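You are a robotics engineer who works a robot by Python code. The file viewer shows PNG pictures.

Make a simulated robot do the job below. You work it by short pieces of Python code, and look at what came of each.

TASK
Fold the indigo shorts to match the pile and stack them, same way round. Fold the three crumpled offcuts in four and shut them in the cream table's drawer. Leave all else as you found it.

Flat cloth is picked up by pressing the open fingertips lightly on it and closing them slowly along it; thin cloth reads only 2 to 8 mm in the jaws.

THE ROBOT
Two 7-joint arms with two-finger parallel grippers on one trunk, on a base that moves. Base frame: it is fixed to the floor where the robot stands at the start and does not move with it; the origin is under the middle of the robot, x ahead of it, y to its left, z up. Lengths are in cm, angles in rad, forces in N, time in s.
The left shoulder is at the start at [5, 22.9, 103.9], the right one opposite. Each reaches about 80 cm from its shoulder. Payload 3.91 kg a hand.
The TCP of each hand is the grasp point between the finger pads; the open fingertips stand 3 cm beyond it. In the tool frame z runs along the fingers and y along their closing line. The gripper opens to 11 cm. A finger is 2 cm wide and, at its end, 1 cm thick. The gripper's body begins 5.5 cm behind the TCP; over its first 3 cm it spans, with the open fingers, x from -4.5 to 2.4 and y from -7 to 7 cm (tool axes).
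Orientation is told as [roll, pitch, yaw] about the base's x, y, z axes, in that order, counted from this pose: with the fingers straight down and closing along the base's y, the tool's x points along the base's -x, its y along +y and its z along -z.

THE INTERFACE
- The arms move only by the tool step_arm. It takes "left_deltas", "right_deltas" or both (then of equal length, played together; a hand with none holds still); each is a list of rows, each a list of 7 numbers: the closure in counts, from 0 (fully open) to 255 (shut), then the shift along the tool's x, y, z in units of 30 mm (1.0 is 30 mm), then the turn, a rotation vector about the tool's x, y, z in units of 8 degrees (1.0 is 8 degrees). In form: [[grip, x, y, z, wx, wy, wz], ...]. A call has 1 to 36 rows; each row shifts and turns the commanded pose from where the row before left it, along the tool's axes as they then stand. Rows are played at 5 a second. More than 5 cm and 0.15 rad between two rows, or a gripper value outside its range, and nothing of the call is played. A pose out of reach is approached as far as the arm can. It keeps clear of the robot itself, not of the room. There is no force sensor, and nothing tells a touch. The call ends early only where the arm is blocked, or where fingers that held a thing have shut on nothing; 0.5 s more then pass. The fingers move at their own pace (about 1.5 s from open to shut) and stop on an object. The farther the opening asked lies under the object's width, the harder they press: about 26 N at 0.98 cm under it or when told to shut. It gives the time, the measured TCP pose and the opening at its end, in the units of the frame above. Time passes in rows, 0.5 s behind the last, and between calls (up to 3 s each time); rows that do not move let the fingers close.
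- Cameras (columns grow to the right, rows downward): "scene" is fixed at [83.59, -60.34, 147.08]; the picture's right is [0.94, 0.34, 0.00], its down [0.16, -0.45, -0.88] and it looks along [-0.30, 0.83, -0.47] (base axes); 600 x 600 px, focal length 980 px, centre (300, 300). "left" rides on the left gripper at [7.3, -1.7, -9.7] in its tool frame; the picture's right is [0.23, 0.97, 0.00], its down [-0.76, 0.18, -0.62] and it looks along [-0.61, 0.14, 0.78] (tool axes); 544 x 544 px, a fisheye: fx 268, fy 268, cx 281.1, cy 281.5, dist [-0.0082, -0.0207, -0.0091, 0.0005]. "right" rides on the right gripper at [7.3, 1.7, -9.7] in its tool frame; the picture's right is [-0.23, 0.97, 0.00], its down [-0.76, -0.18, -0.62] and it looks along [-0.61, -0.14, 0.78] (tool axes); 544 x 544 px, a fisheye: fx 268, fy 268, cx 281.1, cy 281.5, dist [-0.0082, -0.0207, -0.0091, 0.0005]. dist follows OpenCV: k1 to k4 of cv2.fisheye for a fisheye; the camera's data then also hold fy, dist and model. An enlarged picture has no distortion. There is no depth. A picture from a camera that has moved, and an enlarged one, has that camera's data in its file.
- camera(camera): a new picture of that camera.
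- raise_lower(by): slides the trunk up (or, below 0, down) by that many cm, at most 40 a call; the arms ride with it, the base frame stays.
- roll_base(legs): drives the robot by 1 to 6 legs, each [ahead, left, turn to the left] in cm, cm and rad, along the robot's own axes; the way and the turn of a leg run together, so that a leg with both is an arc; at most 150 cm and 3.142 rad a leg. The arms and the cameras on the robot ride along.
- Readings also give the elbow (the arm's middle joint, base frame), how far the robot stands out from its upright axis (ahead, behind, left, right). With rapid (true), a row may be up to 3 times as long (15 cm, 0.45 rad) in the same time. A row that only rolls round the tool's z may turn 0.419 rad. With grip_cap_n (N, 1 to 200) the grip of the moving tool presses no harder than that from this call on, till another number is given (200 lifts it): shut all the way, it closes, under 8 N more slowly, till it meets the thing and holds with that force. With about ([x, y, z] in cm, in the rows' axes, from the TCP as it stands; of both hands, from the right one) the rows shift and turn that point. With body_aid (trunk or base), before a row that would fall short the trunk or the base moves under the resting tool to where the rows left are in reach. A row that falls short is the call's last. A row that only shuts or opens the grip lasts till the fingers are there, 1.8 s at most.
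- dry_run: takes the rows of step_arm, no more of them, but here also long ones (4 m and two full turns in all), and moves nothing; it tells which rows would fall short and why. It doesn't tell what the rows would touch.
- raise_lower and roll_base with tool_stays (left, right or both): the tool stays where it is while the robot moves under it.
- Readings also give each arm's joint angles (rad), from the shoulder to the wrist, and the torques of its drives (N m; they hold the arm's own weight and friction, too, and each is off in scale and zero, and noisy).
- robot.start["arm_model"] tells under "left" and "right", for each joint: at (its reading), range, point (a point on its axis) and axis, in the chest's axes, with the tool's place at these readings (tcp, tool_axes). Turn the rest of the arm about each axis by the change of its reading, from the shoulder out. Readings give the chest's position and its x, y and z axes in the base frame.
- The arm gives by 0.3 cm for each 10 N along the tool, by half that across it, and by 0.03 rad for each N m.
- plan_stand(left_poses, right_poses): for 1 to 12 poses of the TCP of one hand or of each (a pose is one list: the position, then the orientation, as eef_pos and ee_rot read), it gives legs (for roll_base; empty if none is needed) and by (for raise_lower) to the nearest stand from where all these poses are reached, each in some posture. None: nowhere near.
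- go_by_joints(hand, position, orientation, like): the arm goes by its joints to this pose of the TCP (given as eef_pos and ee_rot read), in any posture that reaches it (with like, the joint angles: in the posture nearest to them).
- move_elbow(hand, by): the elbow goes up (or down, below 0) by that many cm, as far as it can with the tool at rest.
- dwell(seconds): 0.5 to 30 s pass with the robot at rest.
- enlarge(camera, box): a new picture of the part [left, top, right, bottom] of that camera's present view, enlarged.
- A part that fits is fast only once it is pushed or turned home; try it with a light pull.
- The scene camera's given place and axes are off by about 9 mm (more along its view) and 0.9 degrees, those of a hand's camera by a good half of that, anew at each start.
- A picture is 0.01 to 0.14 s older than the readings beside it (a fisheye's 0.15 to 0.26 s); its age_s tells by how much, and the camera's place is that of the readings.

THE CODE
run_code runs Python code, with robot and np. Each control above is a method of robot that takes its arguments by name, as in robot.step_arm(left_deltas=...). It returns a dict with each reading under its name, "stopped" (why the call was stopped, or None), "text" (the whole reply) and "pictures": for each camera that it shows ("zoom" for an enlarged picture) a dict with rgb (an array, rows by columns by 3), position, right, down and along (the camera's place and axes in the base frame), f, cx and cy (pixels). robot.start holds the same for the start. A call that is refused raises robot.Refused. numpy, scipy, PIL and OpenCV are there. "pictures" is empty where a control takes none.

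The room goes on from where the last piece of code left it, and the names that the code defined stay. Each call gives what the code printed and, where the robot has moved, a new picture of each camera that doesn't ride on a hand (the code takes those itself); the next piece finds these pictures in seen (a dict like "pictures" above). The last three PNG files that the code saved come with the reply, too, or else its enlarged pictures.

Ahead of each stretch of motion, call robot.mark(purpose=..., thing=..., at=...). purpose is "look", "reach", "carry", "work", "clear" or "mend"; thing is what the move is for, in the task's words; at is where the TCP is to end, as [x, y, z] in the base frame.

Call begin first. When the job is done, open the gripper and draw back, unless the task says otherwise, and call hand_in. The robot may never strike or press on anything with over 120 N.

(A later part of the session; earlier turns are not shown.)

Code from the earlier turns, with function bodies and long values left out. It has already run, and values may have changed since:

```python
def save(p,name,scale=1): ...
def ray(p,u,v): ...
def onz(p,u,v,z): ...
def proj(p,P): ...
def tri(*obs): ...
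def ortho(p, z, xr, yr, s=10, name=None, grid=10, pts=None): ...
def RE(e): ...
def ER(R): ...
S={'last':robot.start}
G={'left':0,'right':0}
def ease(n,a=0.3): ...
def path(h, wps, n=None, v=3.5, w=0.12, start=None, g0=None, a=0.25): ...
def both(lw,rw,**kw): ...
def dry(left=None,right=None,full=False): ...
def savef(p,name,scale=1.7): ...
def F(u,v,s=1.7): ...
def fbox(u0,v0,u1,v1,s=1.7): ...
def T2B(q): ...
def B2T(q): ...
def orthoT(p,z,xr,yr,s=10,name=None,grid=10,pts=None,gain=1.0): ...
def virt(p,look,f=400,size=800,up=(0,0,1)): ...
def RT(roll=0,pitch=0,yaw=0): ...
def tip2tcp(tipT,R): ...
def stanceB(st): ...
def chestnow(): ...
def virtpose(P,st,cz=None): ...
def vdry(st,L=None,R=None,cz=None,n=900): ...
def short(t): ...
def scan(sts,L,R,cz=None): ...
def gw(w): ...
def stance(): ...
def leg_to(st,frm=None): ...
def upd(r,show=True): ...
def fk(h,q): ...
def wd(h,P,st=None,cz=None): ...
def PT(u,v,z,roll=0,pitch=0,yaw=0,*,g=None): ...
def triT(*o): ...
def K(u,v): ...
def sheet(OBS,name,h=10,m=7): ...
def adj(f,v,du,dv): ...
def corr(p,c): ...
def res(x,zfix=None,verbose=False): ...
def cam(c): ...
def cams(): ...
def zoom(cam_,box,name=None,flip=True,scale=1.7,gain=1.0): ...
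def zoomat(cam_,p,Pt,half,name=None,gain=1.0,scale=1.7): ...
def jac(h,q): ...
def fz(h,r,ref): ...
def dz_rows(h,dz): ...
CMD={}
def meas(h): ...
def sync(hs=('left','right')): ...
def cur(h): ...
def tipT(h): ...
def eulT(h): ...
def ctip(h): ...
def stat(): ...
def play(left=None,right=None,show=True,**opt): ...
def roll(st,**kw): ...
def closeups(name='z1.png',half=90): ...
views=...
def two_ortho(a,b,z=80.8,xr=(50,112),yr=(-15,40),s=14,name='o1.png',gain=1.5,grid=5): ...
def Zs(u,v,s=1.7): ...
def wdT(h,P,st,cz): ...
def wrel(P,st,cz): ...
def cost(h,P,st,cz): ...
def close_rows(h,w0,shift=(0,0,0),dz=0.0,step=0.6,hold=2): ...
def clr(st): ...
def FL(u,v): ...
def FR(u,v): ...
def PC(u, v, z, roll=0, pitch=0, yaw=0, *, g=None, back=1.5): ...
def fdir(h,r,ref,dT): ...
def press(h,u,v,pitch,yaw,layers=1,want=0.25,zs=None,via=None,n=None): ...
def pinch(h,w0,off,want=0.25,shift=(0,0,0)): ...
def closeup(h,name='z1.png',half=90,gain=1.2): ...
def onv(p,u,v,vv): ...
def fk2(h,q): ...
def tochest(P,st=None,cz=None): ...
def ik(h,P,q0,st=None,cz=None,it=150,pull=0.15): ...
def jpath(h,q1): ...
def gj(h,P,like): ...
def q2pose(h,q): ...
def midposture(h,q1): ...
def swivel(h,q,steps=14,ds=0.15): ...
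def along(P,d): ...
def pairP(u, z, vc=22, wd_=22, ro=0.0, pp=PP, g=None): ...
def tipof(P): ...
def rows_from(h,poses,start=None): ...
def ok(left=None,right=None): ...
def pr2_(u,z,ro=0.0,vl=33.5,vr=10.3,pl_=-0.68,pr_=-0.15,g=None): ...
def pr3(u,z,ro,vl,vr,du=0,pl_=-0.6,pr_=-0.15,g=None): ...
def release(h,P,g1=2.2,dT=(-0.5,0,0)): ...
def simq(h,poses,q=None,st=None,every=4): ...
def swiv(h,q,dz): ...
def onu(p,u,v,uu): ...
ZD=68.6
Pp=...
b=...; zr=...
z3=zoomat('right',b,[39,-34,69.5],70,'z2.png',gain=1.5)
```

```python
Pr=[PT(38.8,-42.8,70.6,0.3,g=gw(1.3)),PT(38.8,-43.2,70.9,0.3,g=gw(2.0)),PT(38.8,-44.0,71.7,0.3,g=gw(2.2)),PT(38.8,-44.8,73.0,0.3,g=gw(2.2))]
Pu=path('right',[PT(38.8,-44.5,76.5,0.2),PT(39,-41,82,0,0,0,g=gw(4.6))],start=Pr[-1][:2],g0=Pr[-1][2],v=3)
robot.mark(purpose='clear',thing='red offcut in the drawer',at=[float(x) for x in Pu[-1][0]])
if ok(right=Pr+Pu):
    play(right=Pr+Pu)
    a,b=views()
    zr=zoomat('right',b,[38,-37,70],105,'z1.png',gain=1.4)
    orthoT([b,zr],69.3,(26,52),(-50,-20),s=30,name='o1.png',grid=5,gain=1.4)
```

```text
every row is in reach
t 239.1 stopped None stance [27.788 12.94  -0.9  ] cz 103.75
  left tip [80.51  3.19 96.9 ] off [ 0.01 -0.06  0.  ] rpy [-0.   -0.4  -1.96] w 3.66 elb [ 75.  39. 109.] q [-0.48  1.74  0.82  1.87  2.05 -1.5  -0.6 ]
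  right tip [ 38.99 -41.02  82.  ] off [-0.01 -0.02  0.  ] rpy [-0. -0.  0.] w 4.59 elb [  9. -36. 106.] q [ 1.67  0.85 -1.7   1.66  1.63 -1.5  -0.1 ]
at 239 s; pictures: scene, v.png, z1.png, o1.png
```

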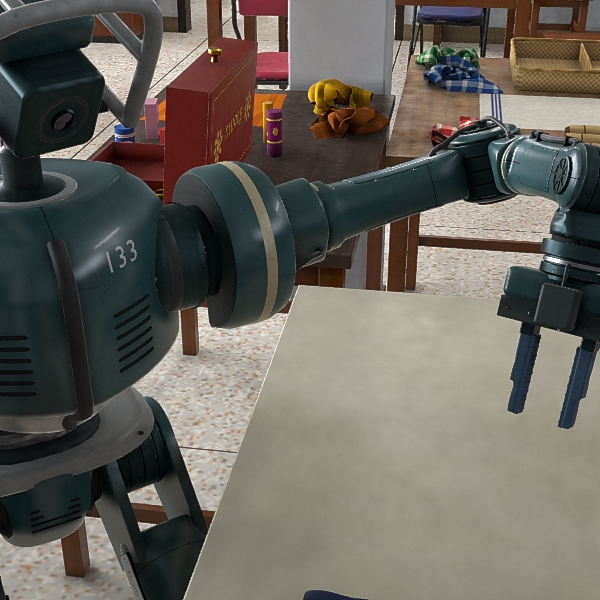

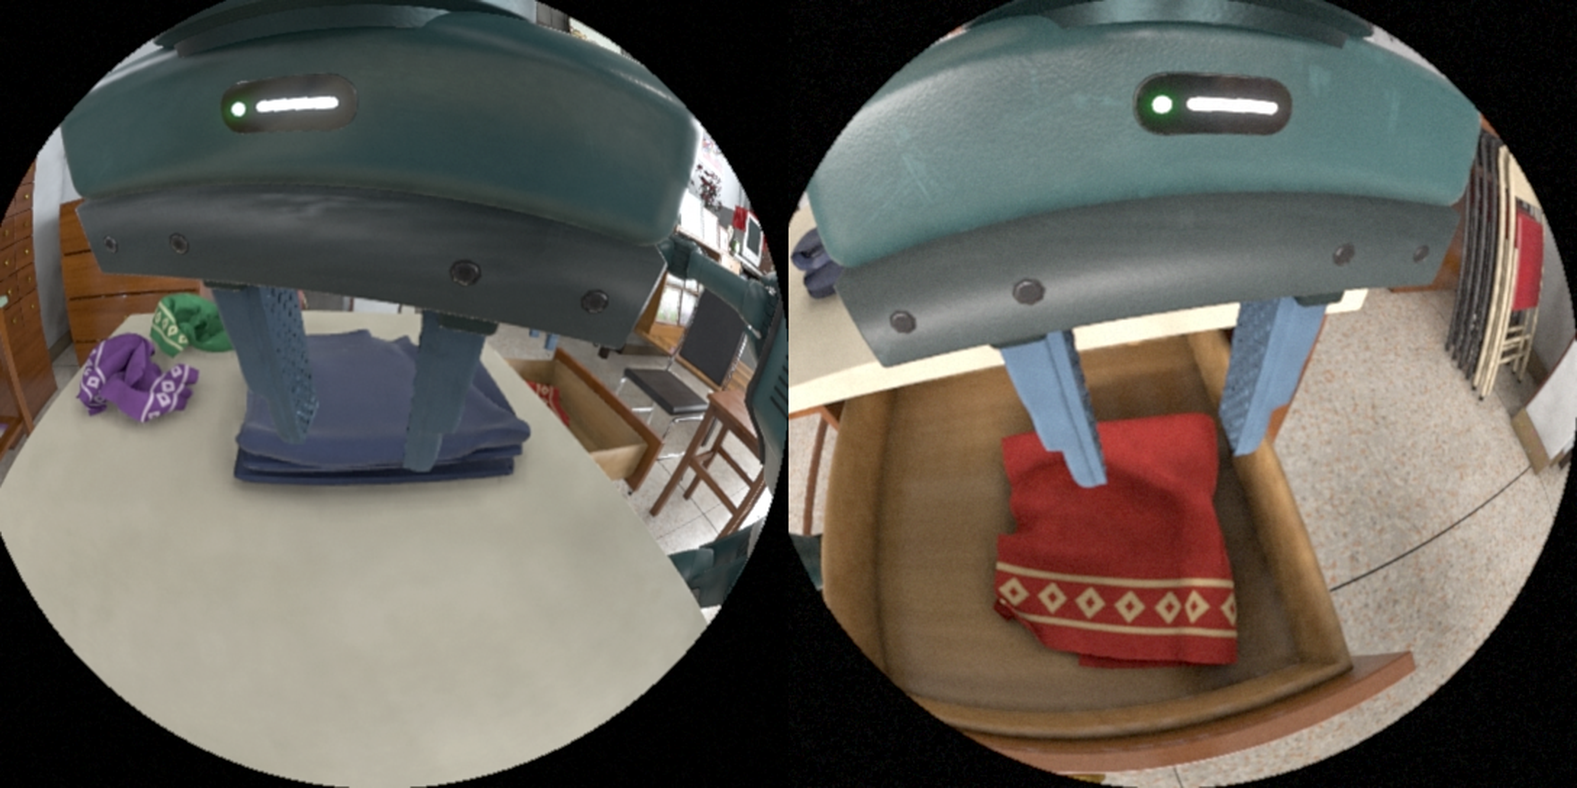

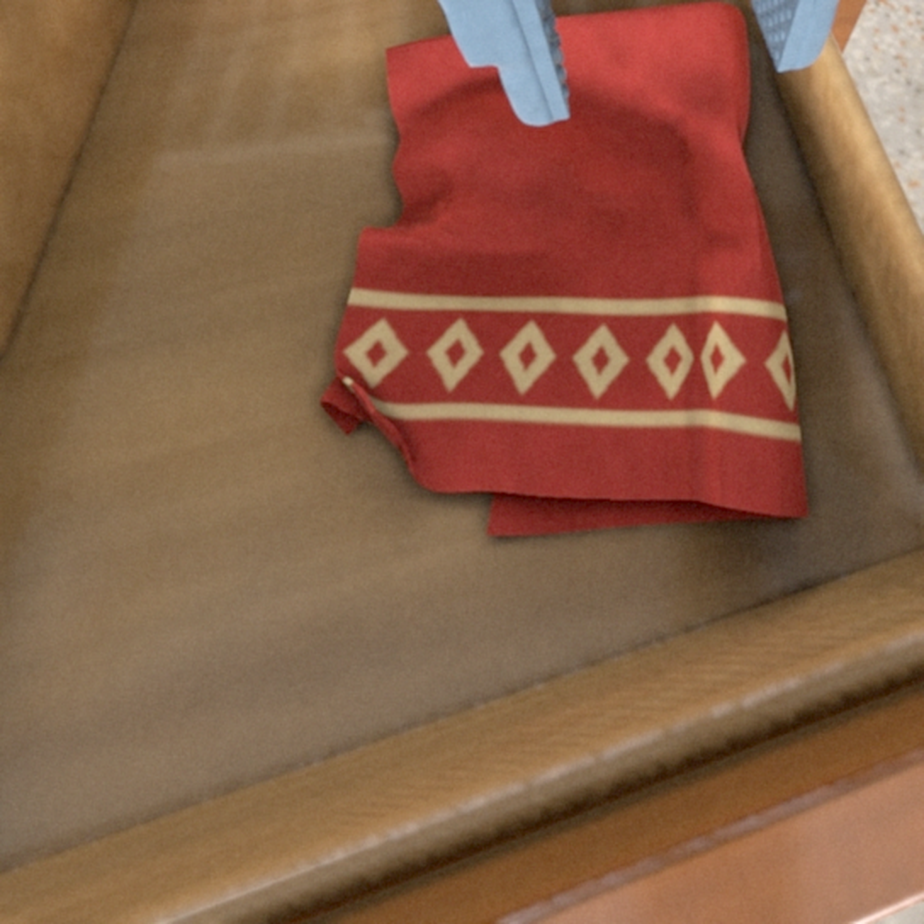

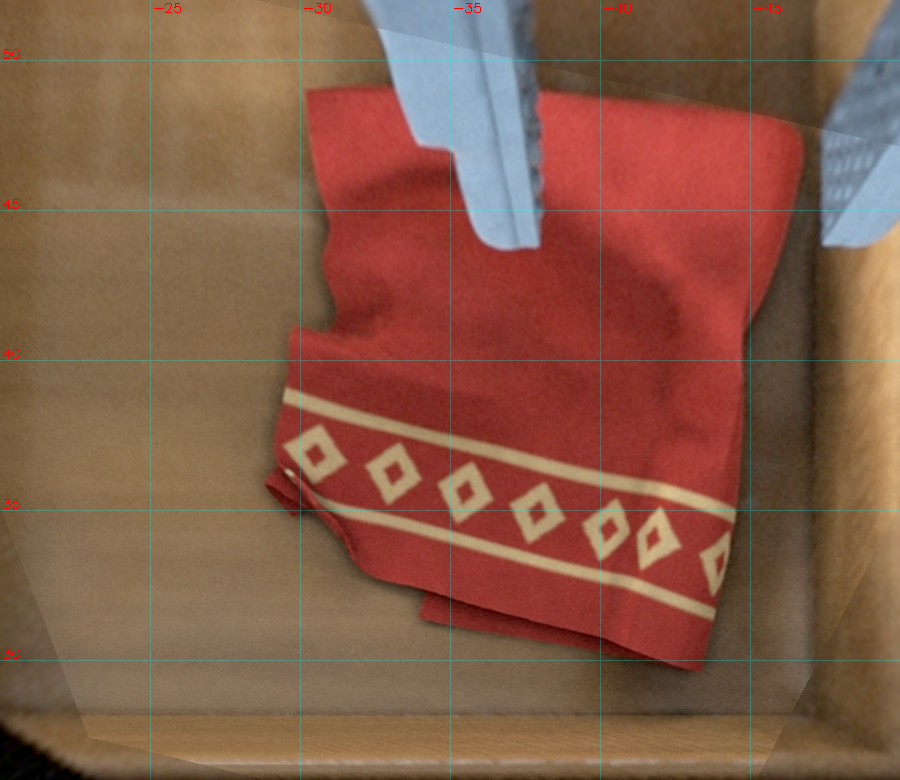

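```python
robot.mark(purpose='mend',thing='red offcut, fold off its middle',at=[float(x) for x in PT(39.2,-42.85,ZD+0.3)[0]])
Pp=path('right',[PT(39.2,-42.85,ZD+2.4,g=gw(4.3))],v=2.5)
if ok(right=Pp):
    play(right=Pp)
    b2=cam('right')
    z2=zoomat('right',b2,[39,-41,69],120,'z1.png',gain=1.4)
    # where the finger faces will land
    im=orthoT([b2,z2],69.3,(26,52),(-50,-24),s=30,name='o1.png',grid=5,gain=1.4,pts=[(38.2,-40.7),(40.2,-40.7),(38.2,-45),(40.2,-45)])
    print('fold',triT((zr,*F(757,200)),(z2,*F(600,400))) if False else '')
```

```text
every row is in reach
t 240.6 stopped None stance [27.768 12.944 -0.9  ] cz 103.74
  left tip [80.5   3.21 96.92] off [ 0.   -0.05  0.02] rpy [-0.   -0.4  -1.96] w 3.66 elb [ 75.  39. 109.] q [-0.48  1.74  0.82  1.87  2.05 -1.5  -0.6 ]
  right tip [ 39.17 -42.79  70.92] off [-0.03  0.06 -0.08] rpy [ 0. -0.  0.] w 4.29 elb [ 11. -36. 101.] q [ 1.48  0.79 -1.78  1.52  1.52 -1.29 -0.17]
fold
at 241 s; pictures: scene, z1.png, o1.png
```

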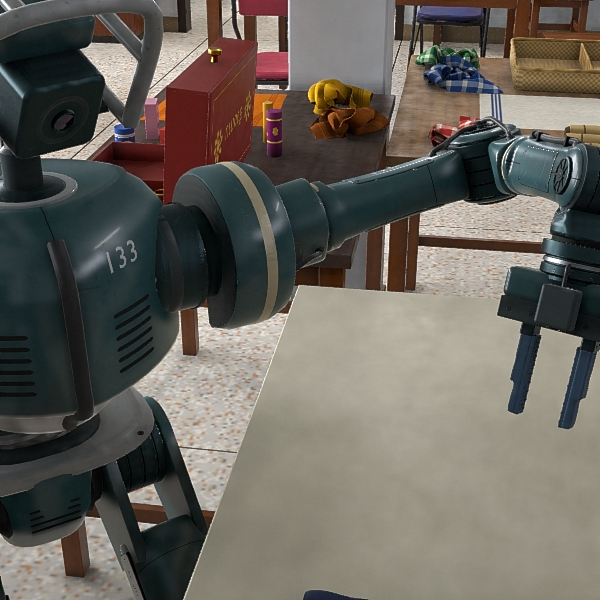

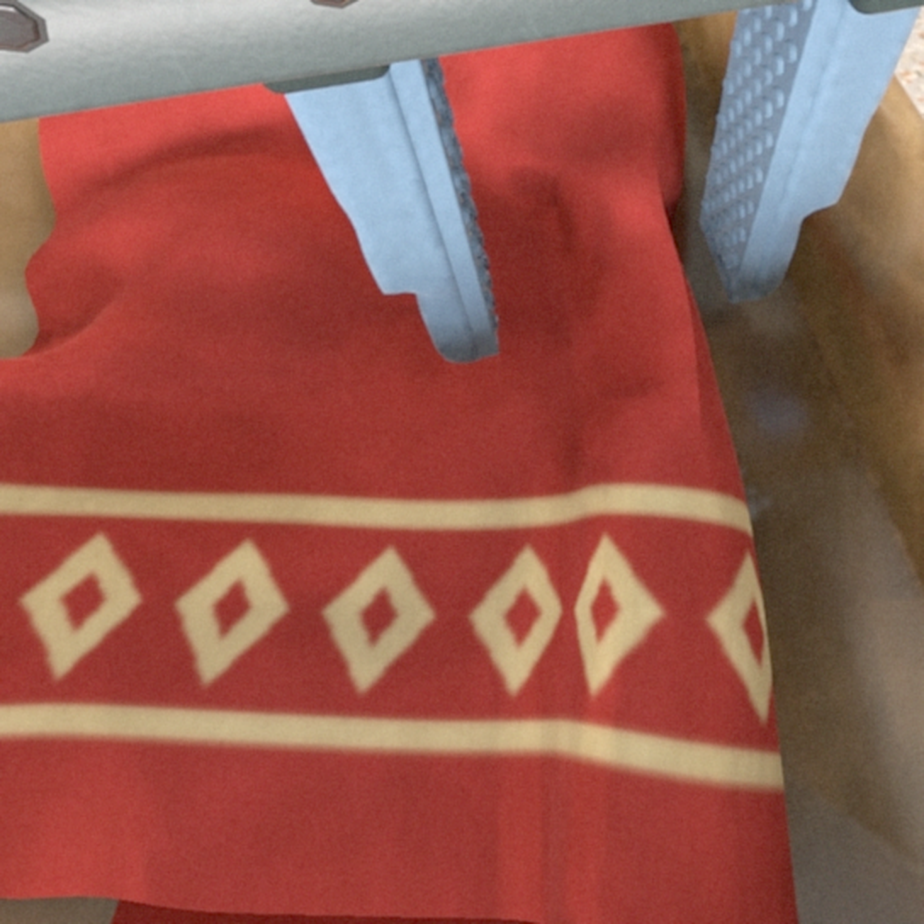

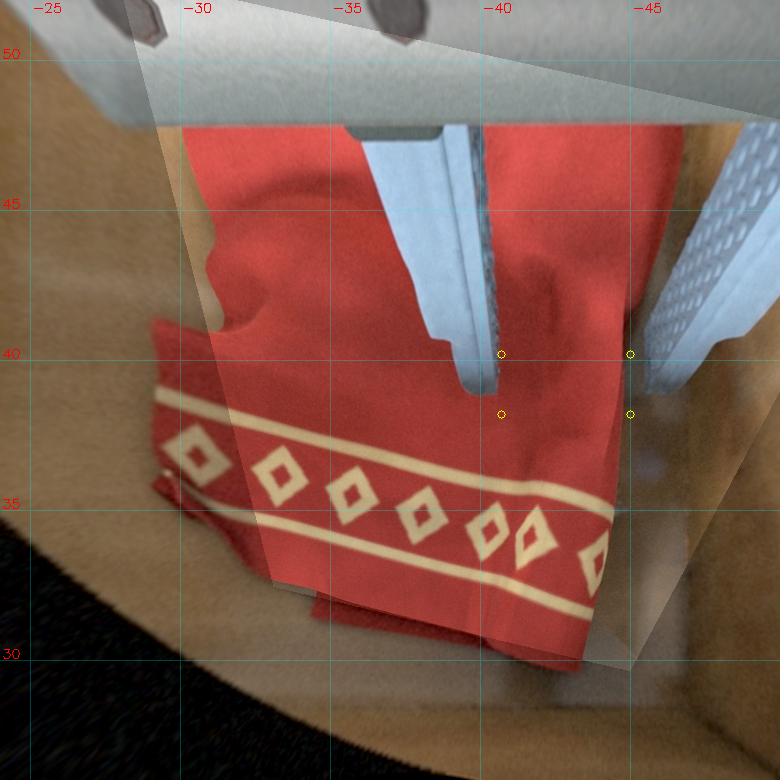

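```python
Pp=path('right',[PT(39.0,-42.85,ZD+0.3,0,0,-0.14)],n=4)
play(right=Pp,show=False)
for i in range(5):
    off=(tipT('right')-ctip('right'))[2]; print('off',round(off,2),'tip z',tipT('right')[2].round(2))
    if off>0.13: break
    p,R=CMD['right']; play(right=[(p-[0,0,0.2],R,G['right'])],show=False)
if off>0.13:
    pinch('right',4.3,off,want=0.22,shift=(0.26,1.85,0.0))
    b2=cam('right'); z2=zoomat('right',b2,[39,-40,69],120,'z1.png',gain=1.4)
```

```text
off 0.11 tip z 69.01
off 0.28 tip z 68.98
t 244.5 stopped None stance [27.756 12.987 -0.9  ] cz 103.74
  left tip [80.48  3.25 96.92] off [-0.02 -0.01  0.02] rpy [-0.   -0.4  -1.96] w 3.66 elb [ 75.  39. 109.] q [-0.48  1.74  0.82  1.87  2.05 -1.5  -0.6 ]
  right tip [ 39.31 -41.13  69.22] off [ 0.05 -0.13  0.46] rpy [-0.01 -0.01 -0.15] w 0.67 elb [ 11. -36. 100.] q [ 1.44  0.79 -1.78  1.56  1.47 -1.26  0.04]
at 245 s; pictures: scene, z1.png
```

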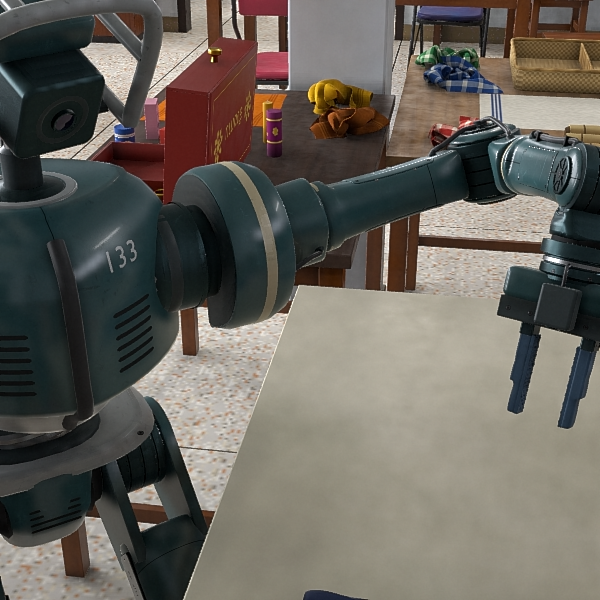

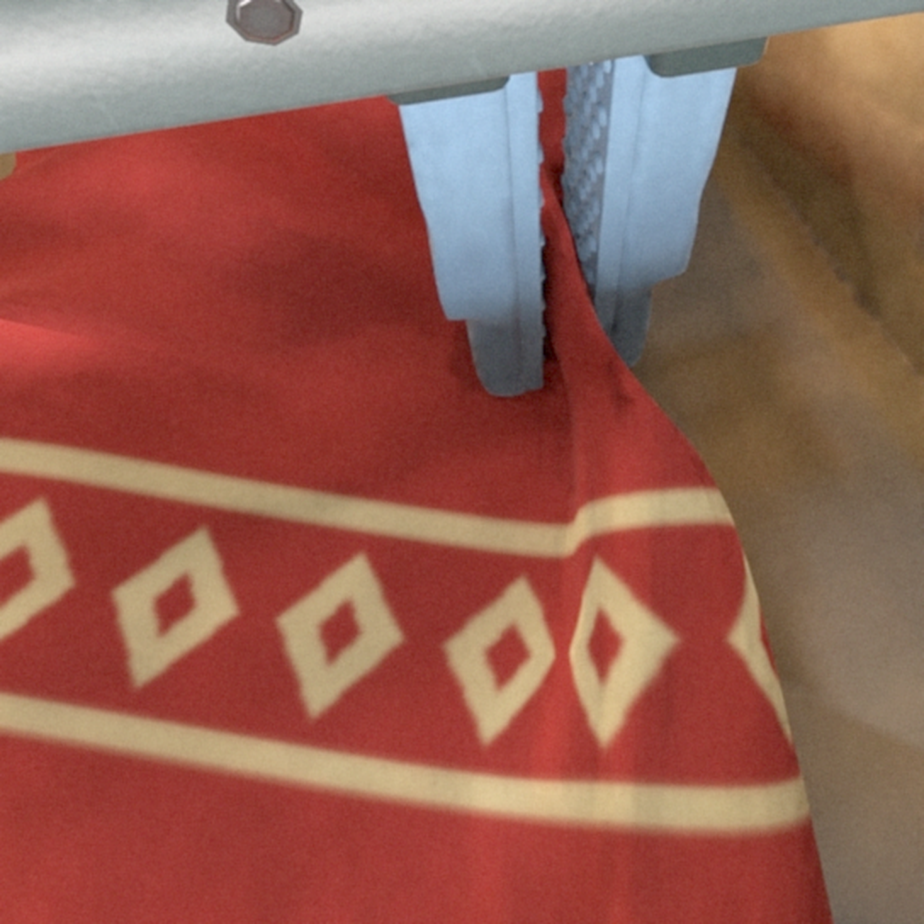

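```python
Pp=path('right',[PT(39.2,-40.8,69.45,0,0,-0.12),PT(38.6,-35.6,69.45,0,0,0.04),PT(38.6,-36.6,69.45,0,0,0.04)],n=11)
Pr=[PT(38.6,-36.6-(w-0.67)/2,z_,0,0,0.04,g=gw(w)) for w,z_ in((1.5,69.5),(2.5,69.6),(3.5,70.0),(4.0,71.0))]
Pu=path('right',[PT(38.8,-36.5,75),PT(39,-31,79,0,0,0,g=gw(3.2))],start=Pr[-1][:2],g0=Pr[-1][2],v=2.5)
robot.mark(purpose='mend',thing='red offcut, fold off its middle',at=[float(x) for x in Pu[-1][0]])
if ok(right=Pp+Pr+Pu):
    play(right=Pp+Pr+Pu)
    a,b=views()
    zr=zoomat('right',b,[38,-32,70],120,'z1.png',gain=1.4)
    orthoT([b,zr],69.3,(26,52),(-48,-18),s=30,name='o1.png',grid=5,gain=1.4)
```

```text
every row is in reach
t 249.1 stopped None stance [27.78  12.952 -0.9  ] cz 103.7
  left tip [80.5   3.21 96.92] off [ 0.   -0.05  0.02] rpy [-0.   -0.4  -1.96] w 3.66 elb [ 75.  39. 109.] q [-0.48  1.74  0.82  1.87  2.05 -1.5  -0.6 ]
  right tip [ 38.94 -30.94  78.96] off [-0.06  0.06 -0.04] rpy [-0. -0.  0.] w 3.18 elb [ 10. -36. 105.] q [ 1.63  0.84 -1.73  1.99  1.55 -1.45  0.24]
at 249 s; pictures: scene, v.png, z1.png, o1.png
```

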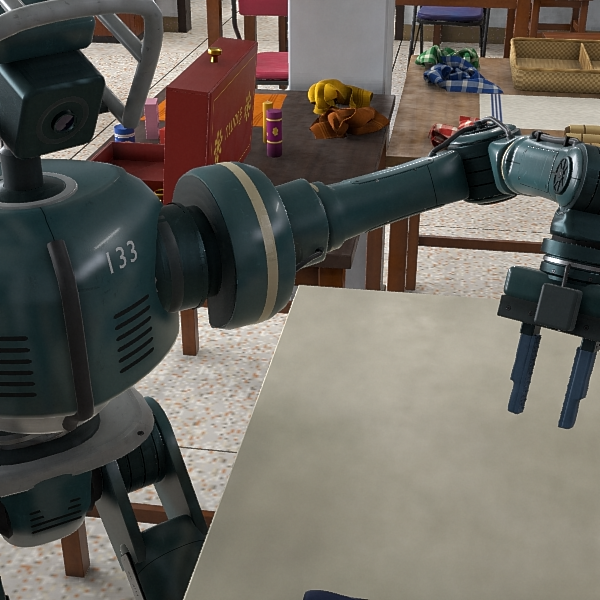

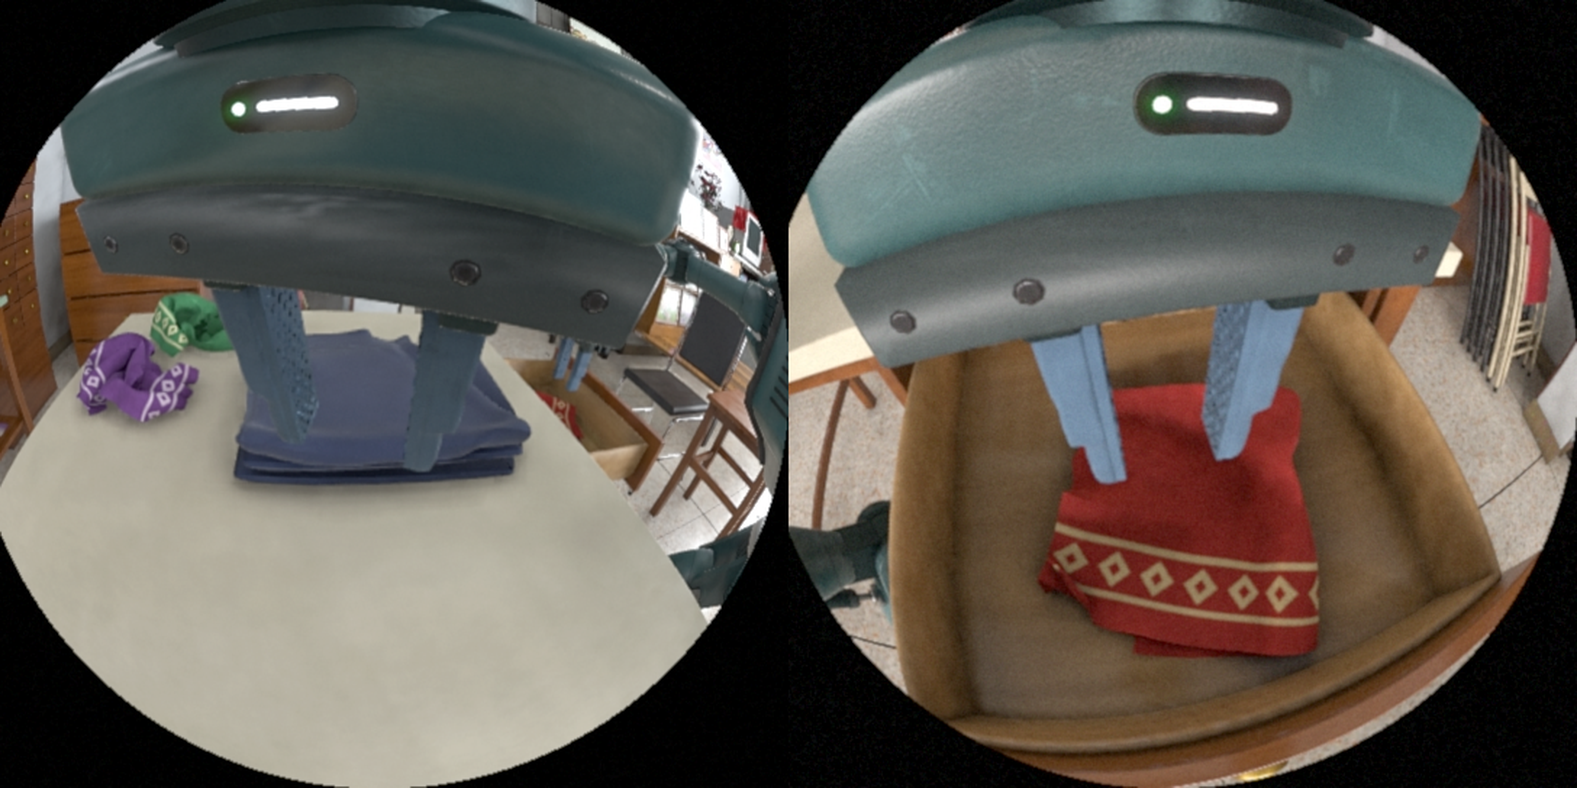

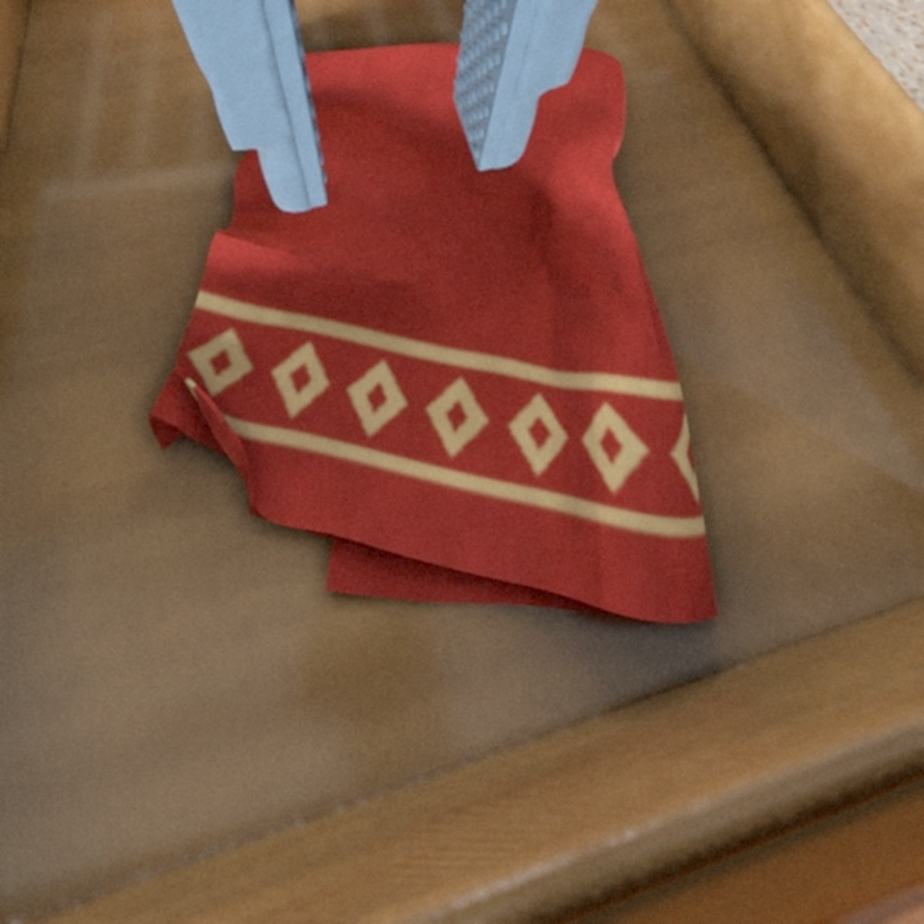

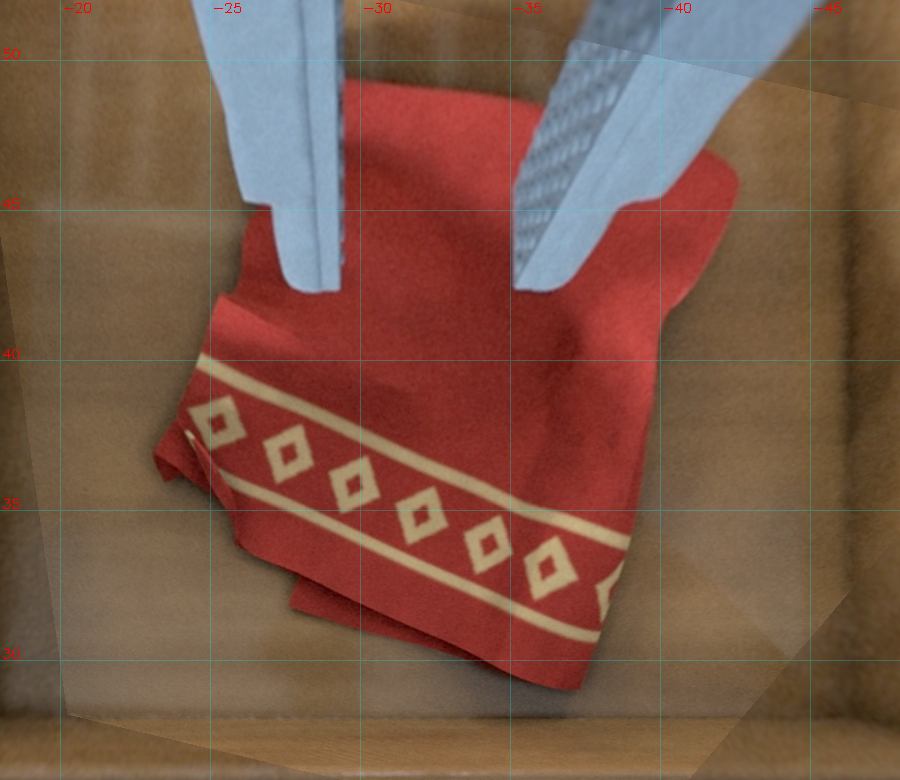

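```python
robot.mark(purpose='mend',thing='red offcut, upper flap end',at=[float(x) for x in PT(40.7,-27.2,ZD+0.2,0,0,-0.3)[0]])
Pp=path('right',[PT(40.7,-27.2,ZD+3.2,0,0,-0.3,g=gw(2.8))],v=2.5)
if ok(right=Pp):
    play(right=Pp)
    b2=cam('right')
    z2=zoomat('right',b2,[40,-28,69],110,'z1.png',gain=1.4)
    c_=np.array([40.7,-27.2]); ex=np.array([np.cos(-0.3),np.sin(-0.3)]); ey=np.array([-ex[1],ex[0]])
    im=orthoT([b2,z2],69.0,(26,52),(-44,-18),s=30,name='o1.png',grid=5,gain=1.4,pts=[c_+i*ex+j*ey for i in(-1,1) for j in(-1.4,1.4)])
```

```text
every row is in reach
t 250.5 stopped None stance [27.753 12.968 -0.9  ] cz 103.41
  left tip [80.5   3.22 96.93] off [-0.01 -0.04  0.03] rpy [-0.   -0.4  -1.96] w 3.66 elb [ 75.  39. 109.] q [-0.48  1.74  0.82  1.87  2.05 -1.51 -0.6 ]
  right tip [ 40.7  -27.14  71.82] off [-0.    0.06  0.02] rpy [-0.  -0.  -0.3] w 2.89 elb [ 13. -36. 101.] q [ 1.51  0.73 -1.82  1.99  1.4  -1.33  0.69]
at 250 s; pictures: scene, z1.png, o1.png
```

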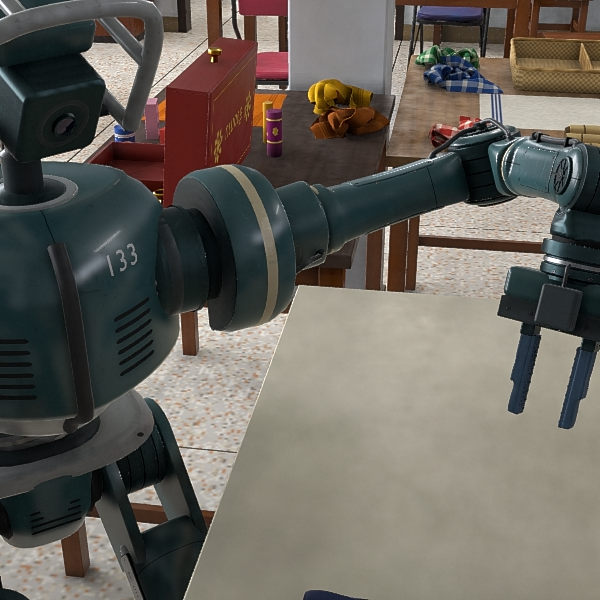

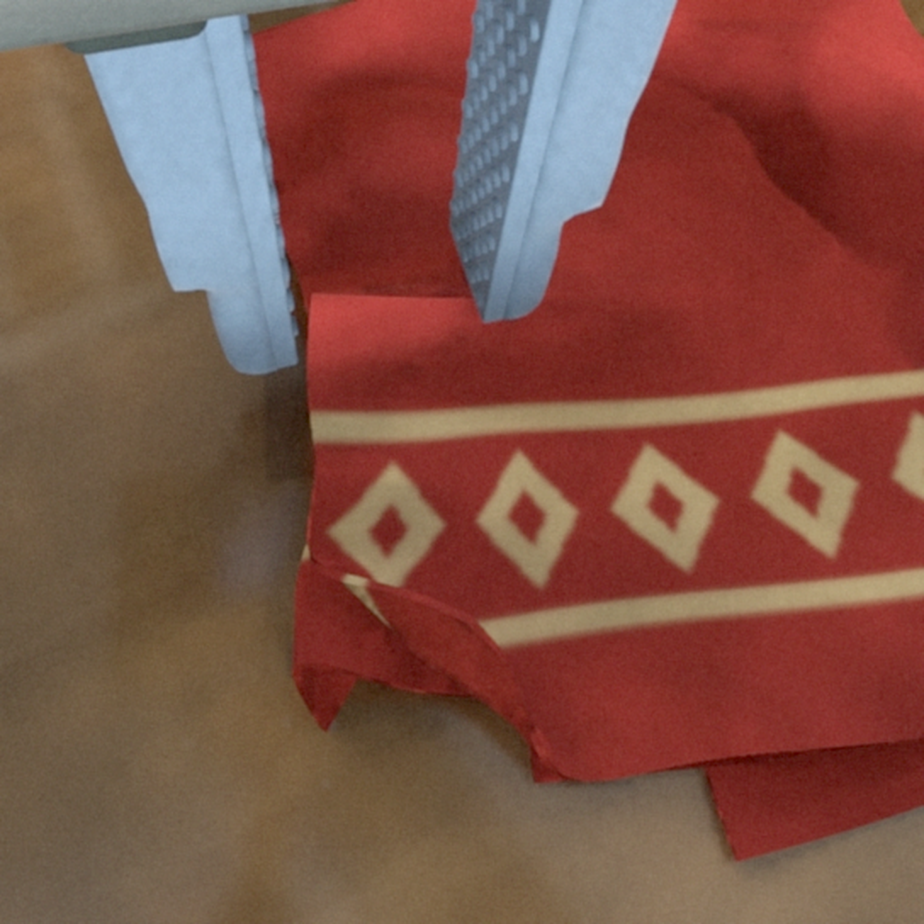

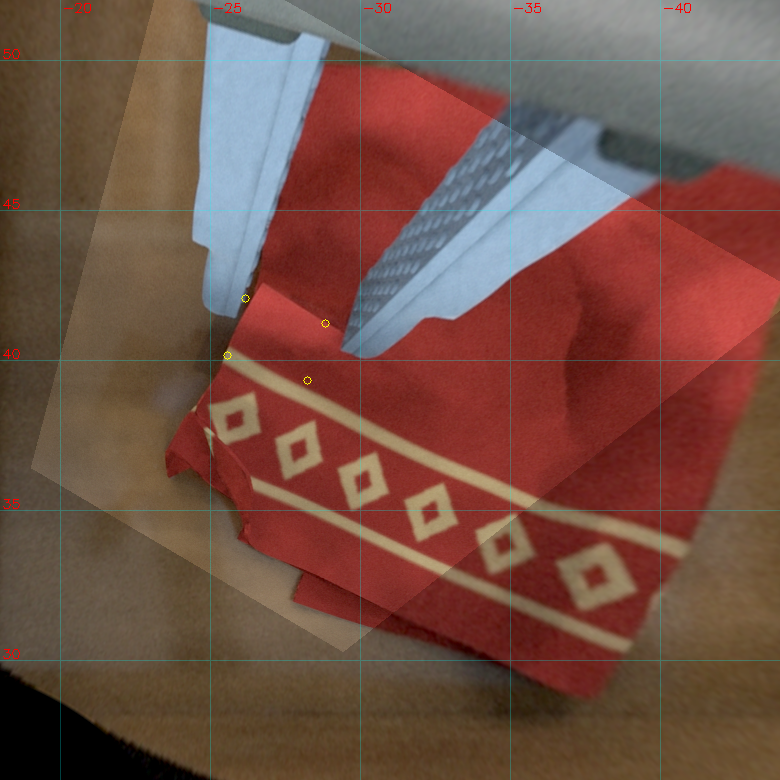

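```python
for n_,p1,p2 in [('crest',(217,231),(312,294)),('stripe end',(198,297),(312,425)),('dia1',(219,361),(386,524)),('dia2',(299,379),(527,519)),('dia3',(376,397),(665,507)),('corner',(166,447),(328,729)),('bottom corner',(327,591),(738,860)),('kink',(258,515),(537,780))]:
    print(n_,triT((zr,*F(*p1)),(z2,*F(*p2))))
```

```text
crest (array([ 40.65, -25.98,  72.73]), [0.01, 0.01])
stripe end (array([ 39.18, -25.17,  71.85]), [0.03, 0.03])
dia1 (array([ 37.59, -25.52,  71.01]), [0.09, 0.09])
dia2 (array([ 36.79, -27.63,  69.98]), [0.06, 0.06])
dia3 (array([ 35.85, -29.78,  69.64]), [0.05, 0.05])
corner (array([ 36.01, -23.63,  69.47]), [0.06, 0.06])
bottom corner (array([ 31.91, -27.66,  69.24]), [0.12, 0.12])
kink (array([ 33.94, -25.96,  68.6 ]), [0.11, 0.11])
at 250 s; pictures: none, as the robot has not moved
```

```python
robot.mark(purpose='mend',thing='red offcut, upper flap corner',at=[float(x) for x in PT(35.9,-25.4,ZD+0.2,0,0,0.36)[0]])
Pp=path('right',[PT(39.8,-26.8,73.8,0,0,-0.15),PT(36.6,-25.6,73.8,0,0,0.25),PT(35.8,-25.4,72.2,0,0,0.36,g=gw(3.2))],v=2.0)
if ok(right=Pp):
    play(right=Pp)
    b2=cam('right')
    z3=zoomat('right',b2,[35.8,-26,69.5],100,'z1.png',gain=1.4)
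    c_=np.array([35.8,-25.4]); ex=np.array([np.cos(0.36),np.sin(0.36)]); ey=np.array([-ex[1],ex[0]])
    im=orthoT([b2,z3],69.0,(26,52),(-44,-18),s=30,name='o1.png',grid=5,gain=1.4,pts=[c_+i*ex+j*ey for i in(-1,1) for j in(-1.6,1.6)])
```

```text
every row is in reach
t 252.6 stopped None stance [27.76  12.956 -0.9  ] cz 103.41
  left tip [80.5   3.21 96.91] off [ 0.   -0.05  0.01] rpy [-0.   -0.4  -1.96] w 3.66 elb [ 75.  39. 109.] q [-0.48  1.74  0.82  1.87  2.05 -1.51 -0.6 ]
  right tip [ 35.81 -25.37  72.15] off [ 0.01  0.03 -0.05] rpy [-0.    0.    0.36] w 3.18 elb [  9. -36. 102.] q [ 1.52  0.87 -1.85  2.18  1.35 -1.33  0.09]
at 253 s; pictures: scene, z1.png, o1.png
```

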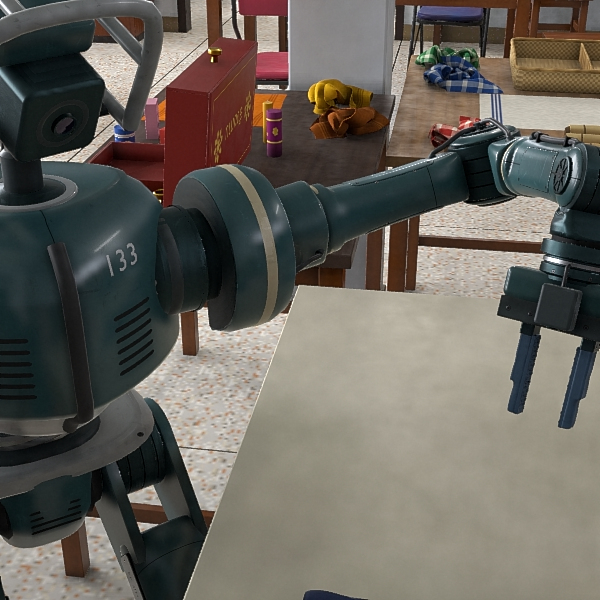

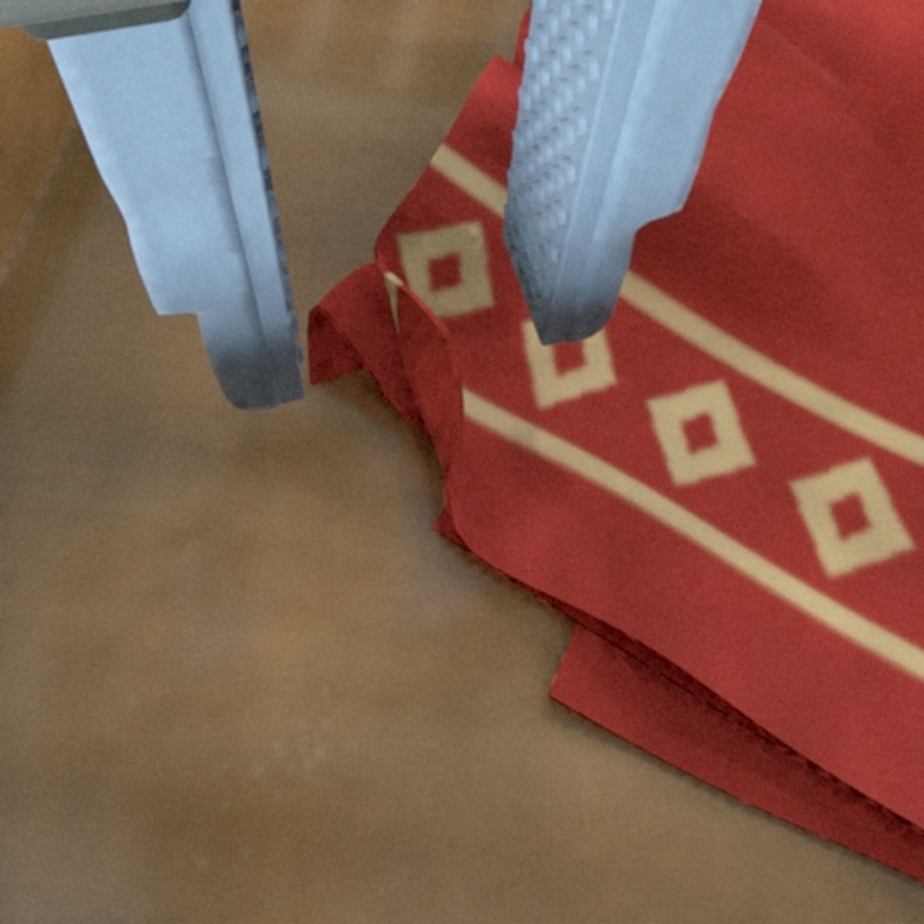

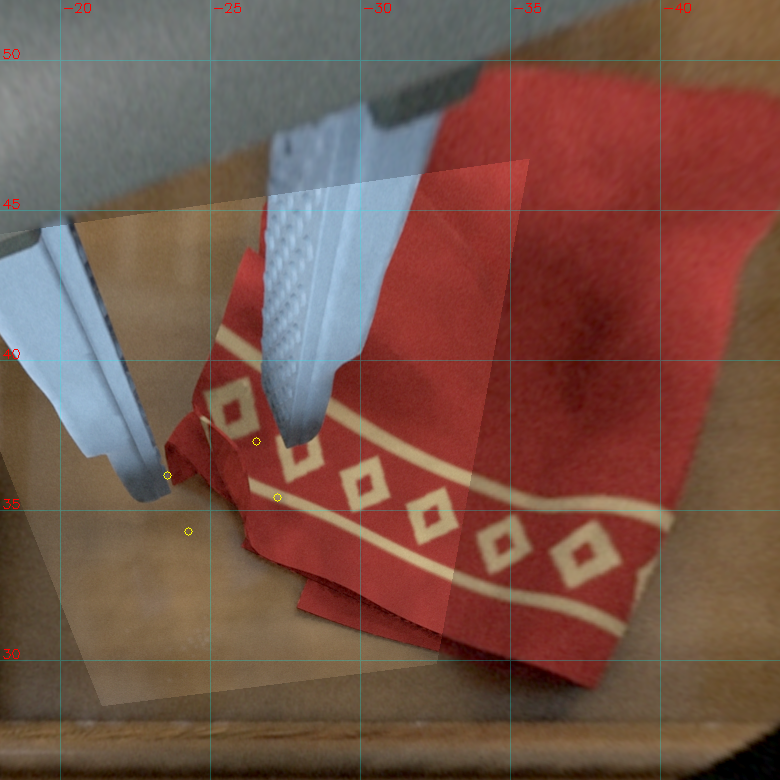

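```python
Pp=path('right',[PT(36.1,-25.3,ZD+0.2,0,0,0.36,g=gw(3.5))],n=4)
play(right=Pp,show=False)
for i in range(5):
    off=(tipT('right')-ctip('right'))[2]; print('off',round(off,2),'tip z',tipT('right')[2].round(2))
    if off>0.13: break
    p,R=CMD['right']; play(right=[(p-[0,0,0.2],R,G['right'])],show=False)
if off>0.13:
    r=pinch('right',3.5,off,want=0.2,shift=(0.42,-1.12,0.0))
    if S['last']['right_gripper_opening'] if False else True:
        b2=cam('right'); z3=zoomat('right',b2,[36,-27,69.5],100,'z1.png',gain=1.4)
```

```text
off 0.18 tip z 68.98
t 255.4 stopped None stance [27.747 12.989 -0.9  ] cz 103.62
  left tip [80.5   3.24 96.92] off [-0.   -0.02  0.02] rpy [-0.   -0.4  -1.96] w 3.66 elb [ 75.  39. 109.] q [-0.48  1.74  0.82  1.87  2.05 -1.5  -0.6 ]
  right tip [ 36.57 -26.37  68.99] off [0.05 0.05 0.21] rpy [-0.   -0.    0.36] w 0.33 elb [ 10. -36. 101.] q [ 1.46  0.84 -1.89  2.09  1.29 -1.26  0.05]
at 255 s; pictures: scene, z1.png
```

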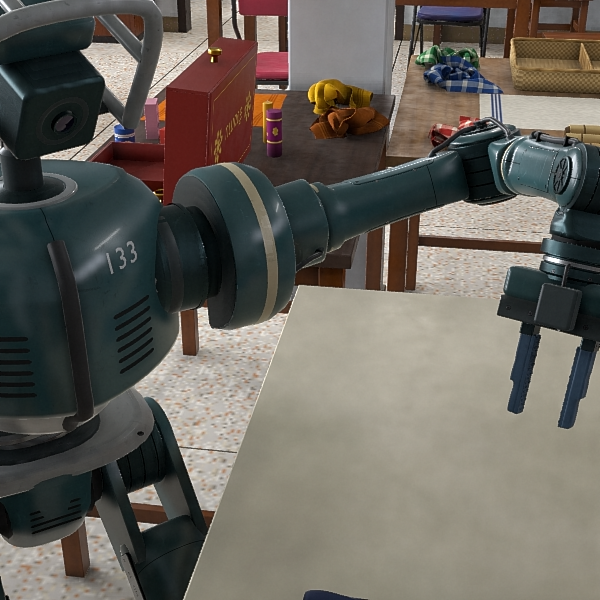

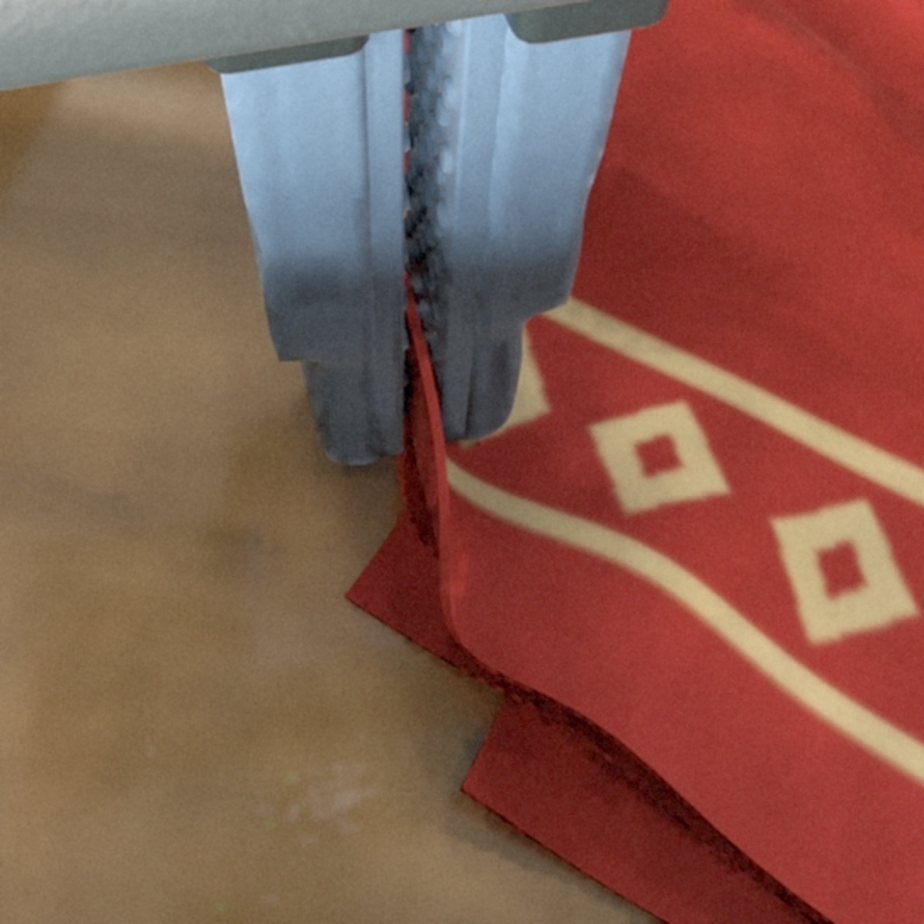

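```python
robot.mark(purpose='mend',thing='red offcut, upper flap corner',at=[float(x) for x in PT(34.1,-30.2,69.7,0,0,0.5)[0]])
Pp=path('right',[PT(35.9,-27.5,71.5,0,0,0.4),PT(35.0,-31,73.6,0,0,0.45),PT(34.8,-33.5,73.4,0,0,0.5)],v=1.6)
if ok(right=Pp):
    play(right=Pp)
    a,b=views()
    z3=zoomat('right',b,[36,-33,70],130,'z1.png',gain=1.4)
    zl=zoomat('left',a,[35,-32,72],45,'z2.png',gain=1.4)
```

```text
every row is in reach
t 257.4 stopped None stance [27.751 12.958 -0.9  ] cz 103.6
  left tip [80.5   3.21 96.92] off [ 0.   -0.05  0.02] rpy [-0.   -0.4  -1.96] w 3.66 elb [ 75.  39. 109.] q [-0.48  1.74  0.82  1.87  2.05 -1.5  -0.6 ]
  right tip [ 34.79 -33.44  73.42] off [-0.01  0.06  0.02] rpy [ 0.  -0.   0.5] w 0.33 elb [  6. -35. 103.] q [ 1.58  0.97 -1.85  1.99  1.46 -1.31 -0.37]
at 257 s; pictures: scene, v.png, z1.png, z2.png
```

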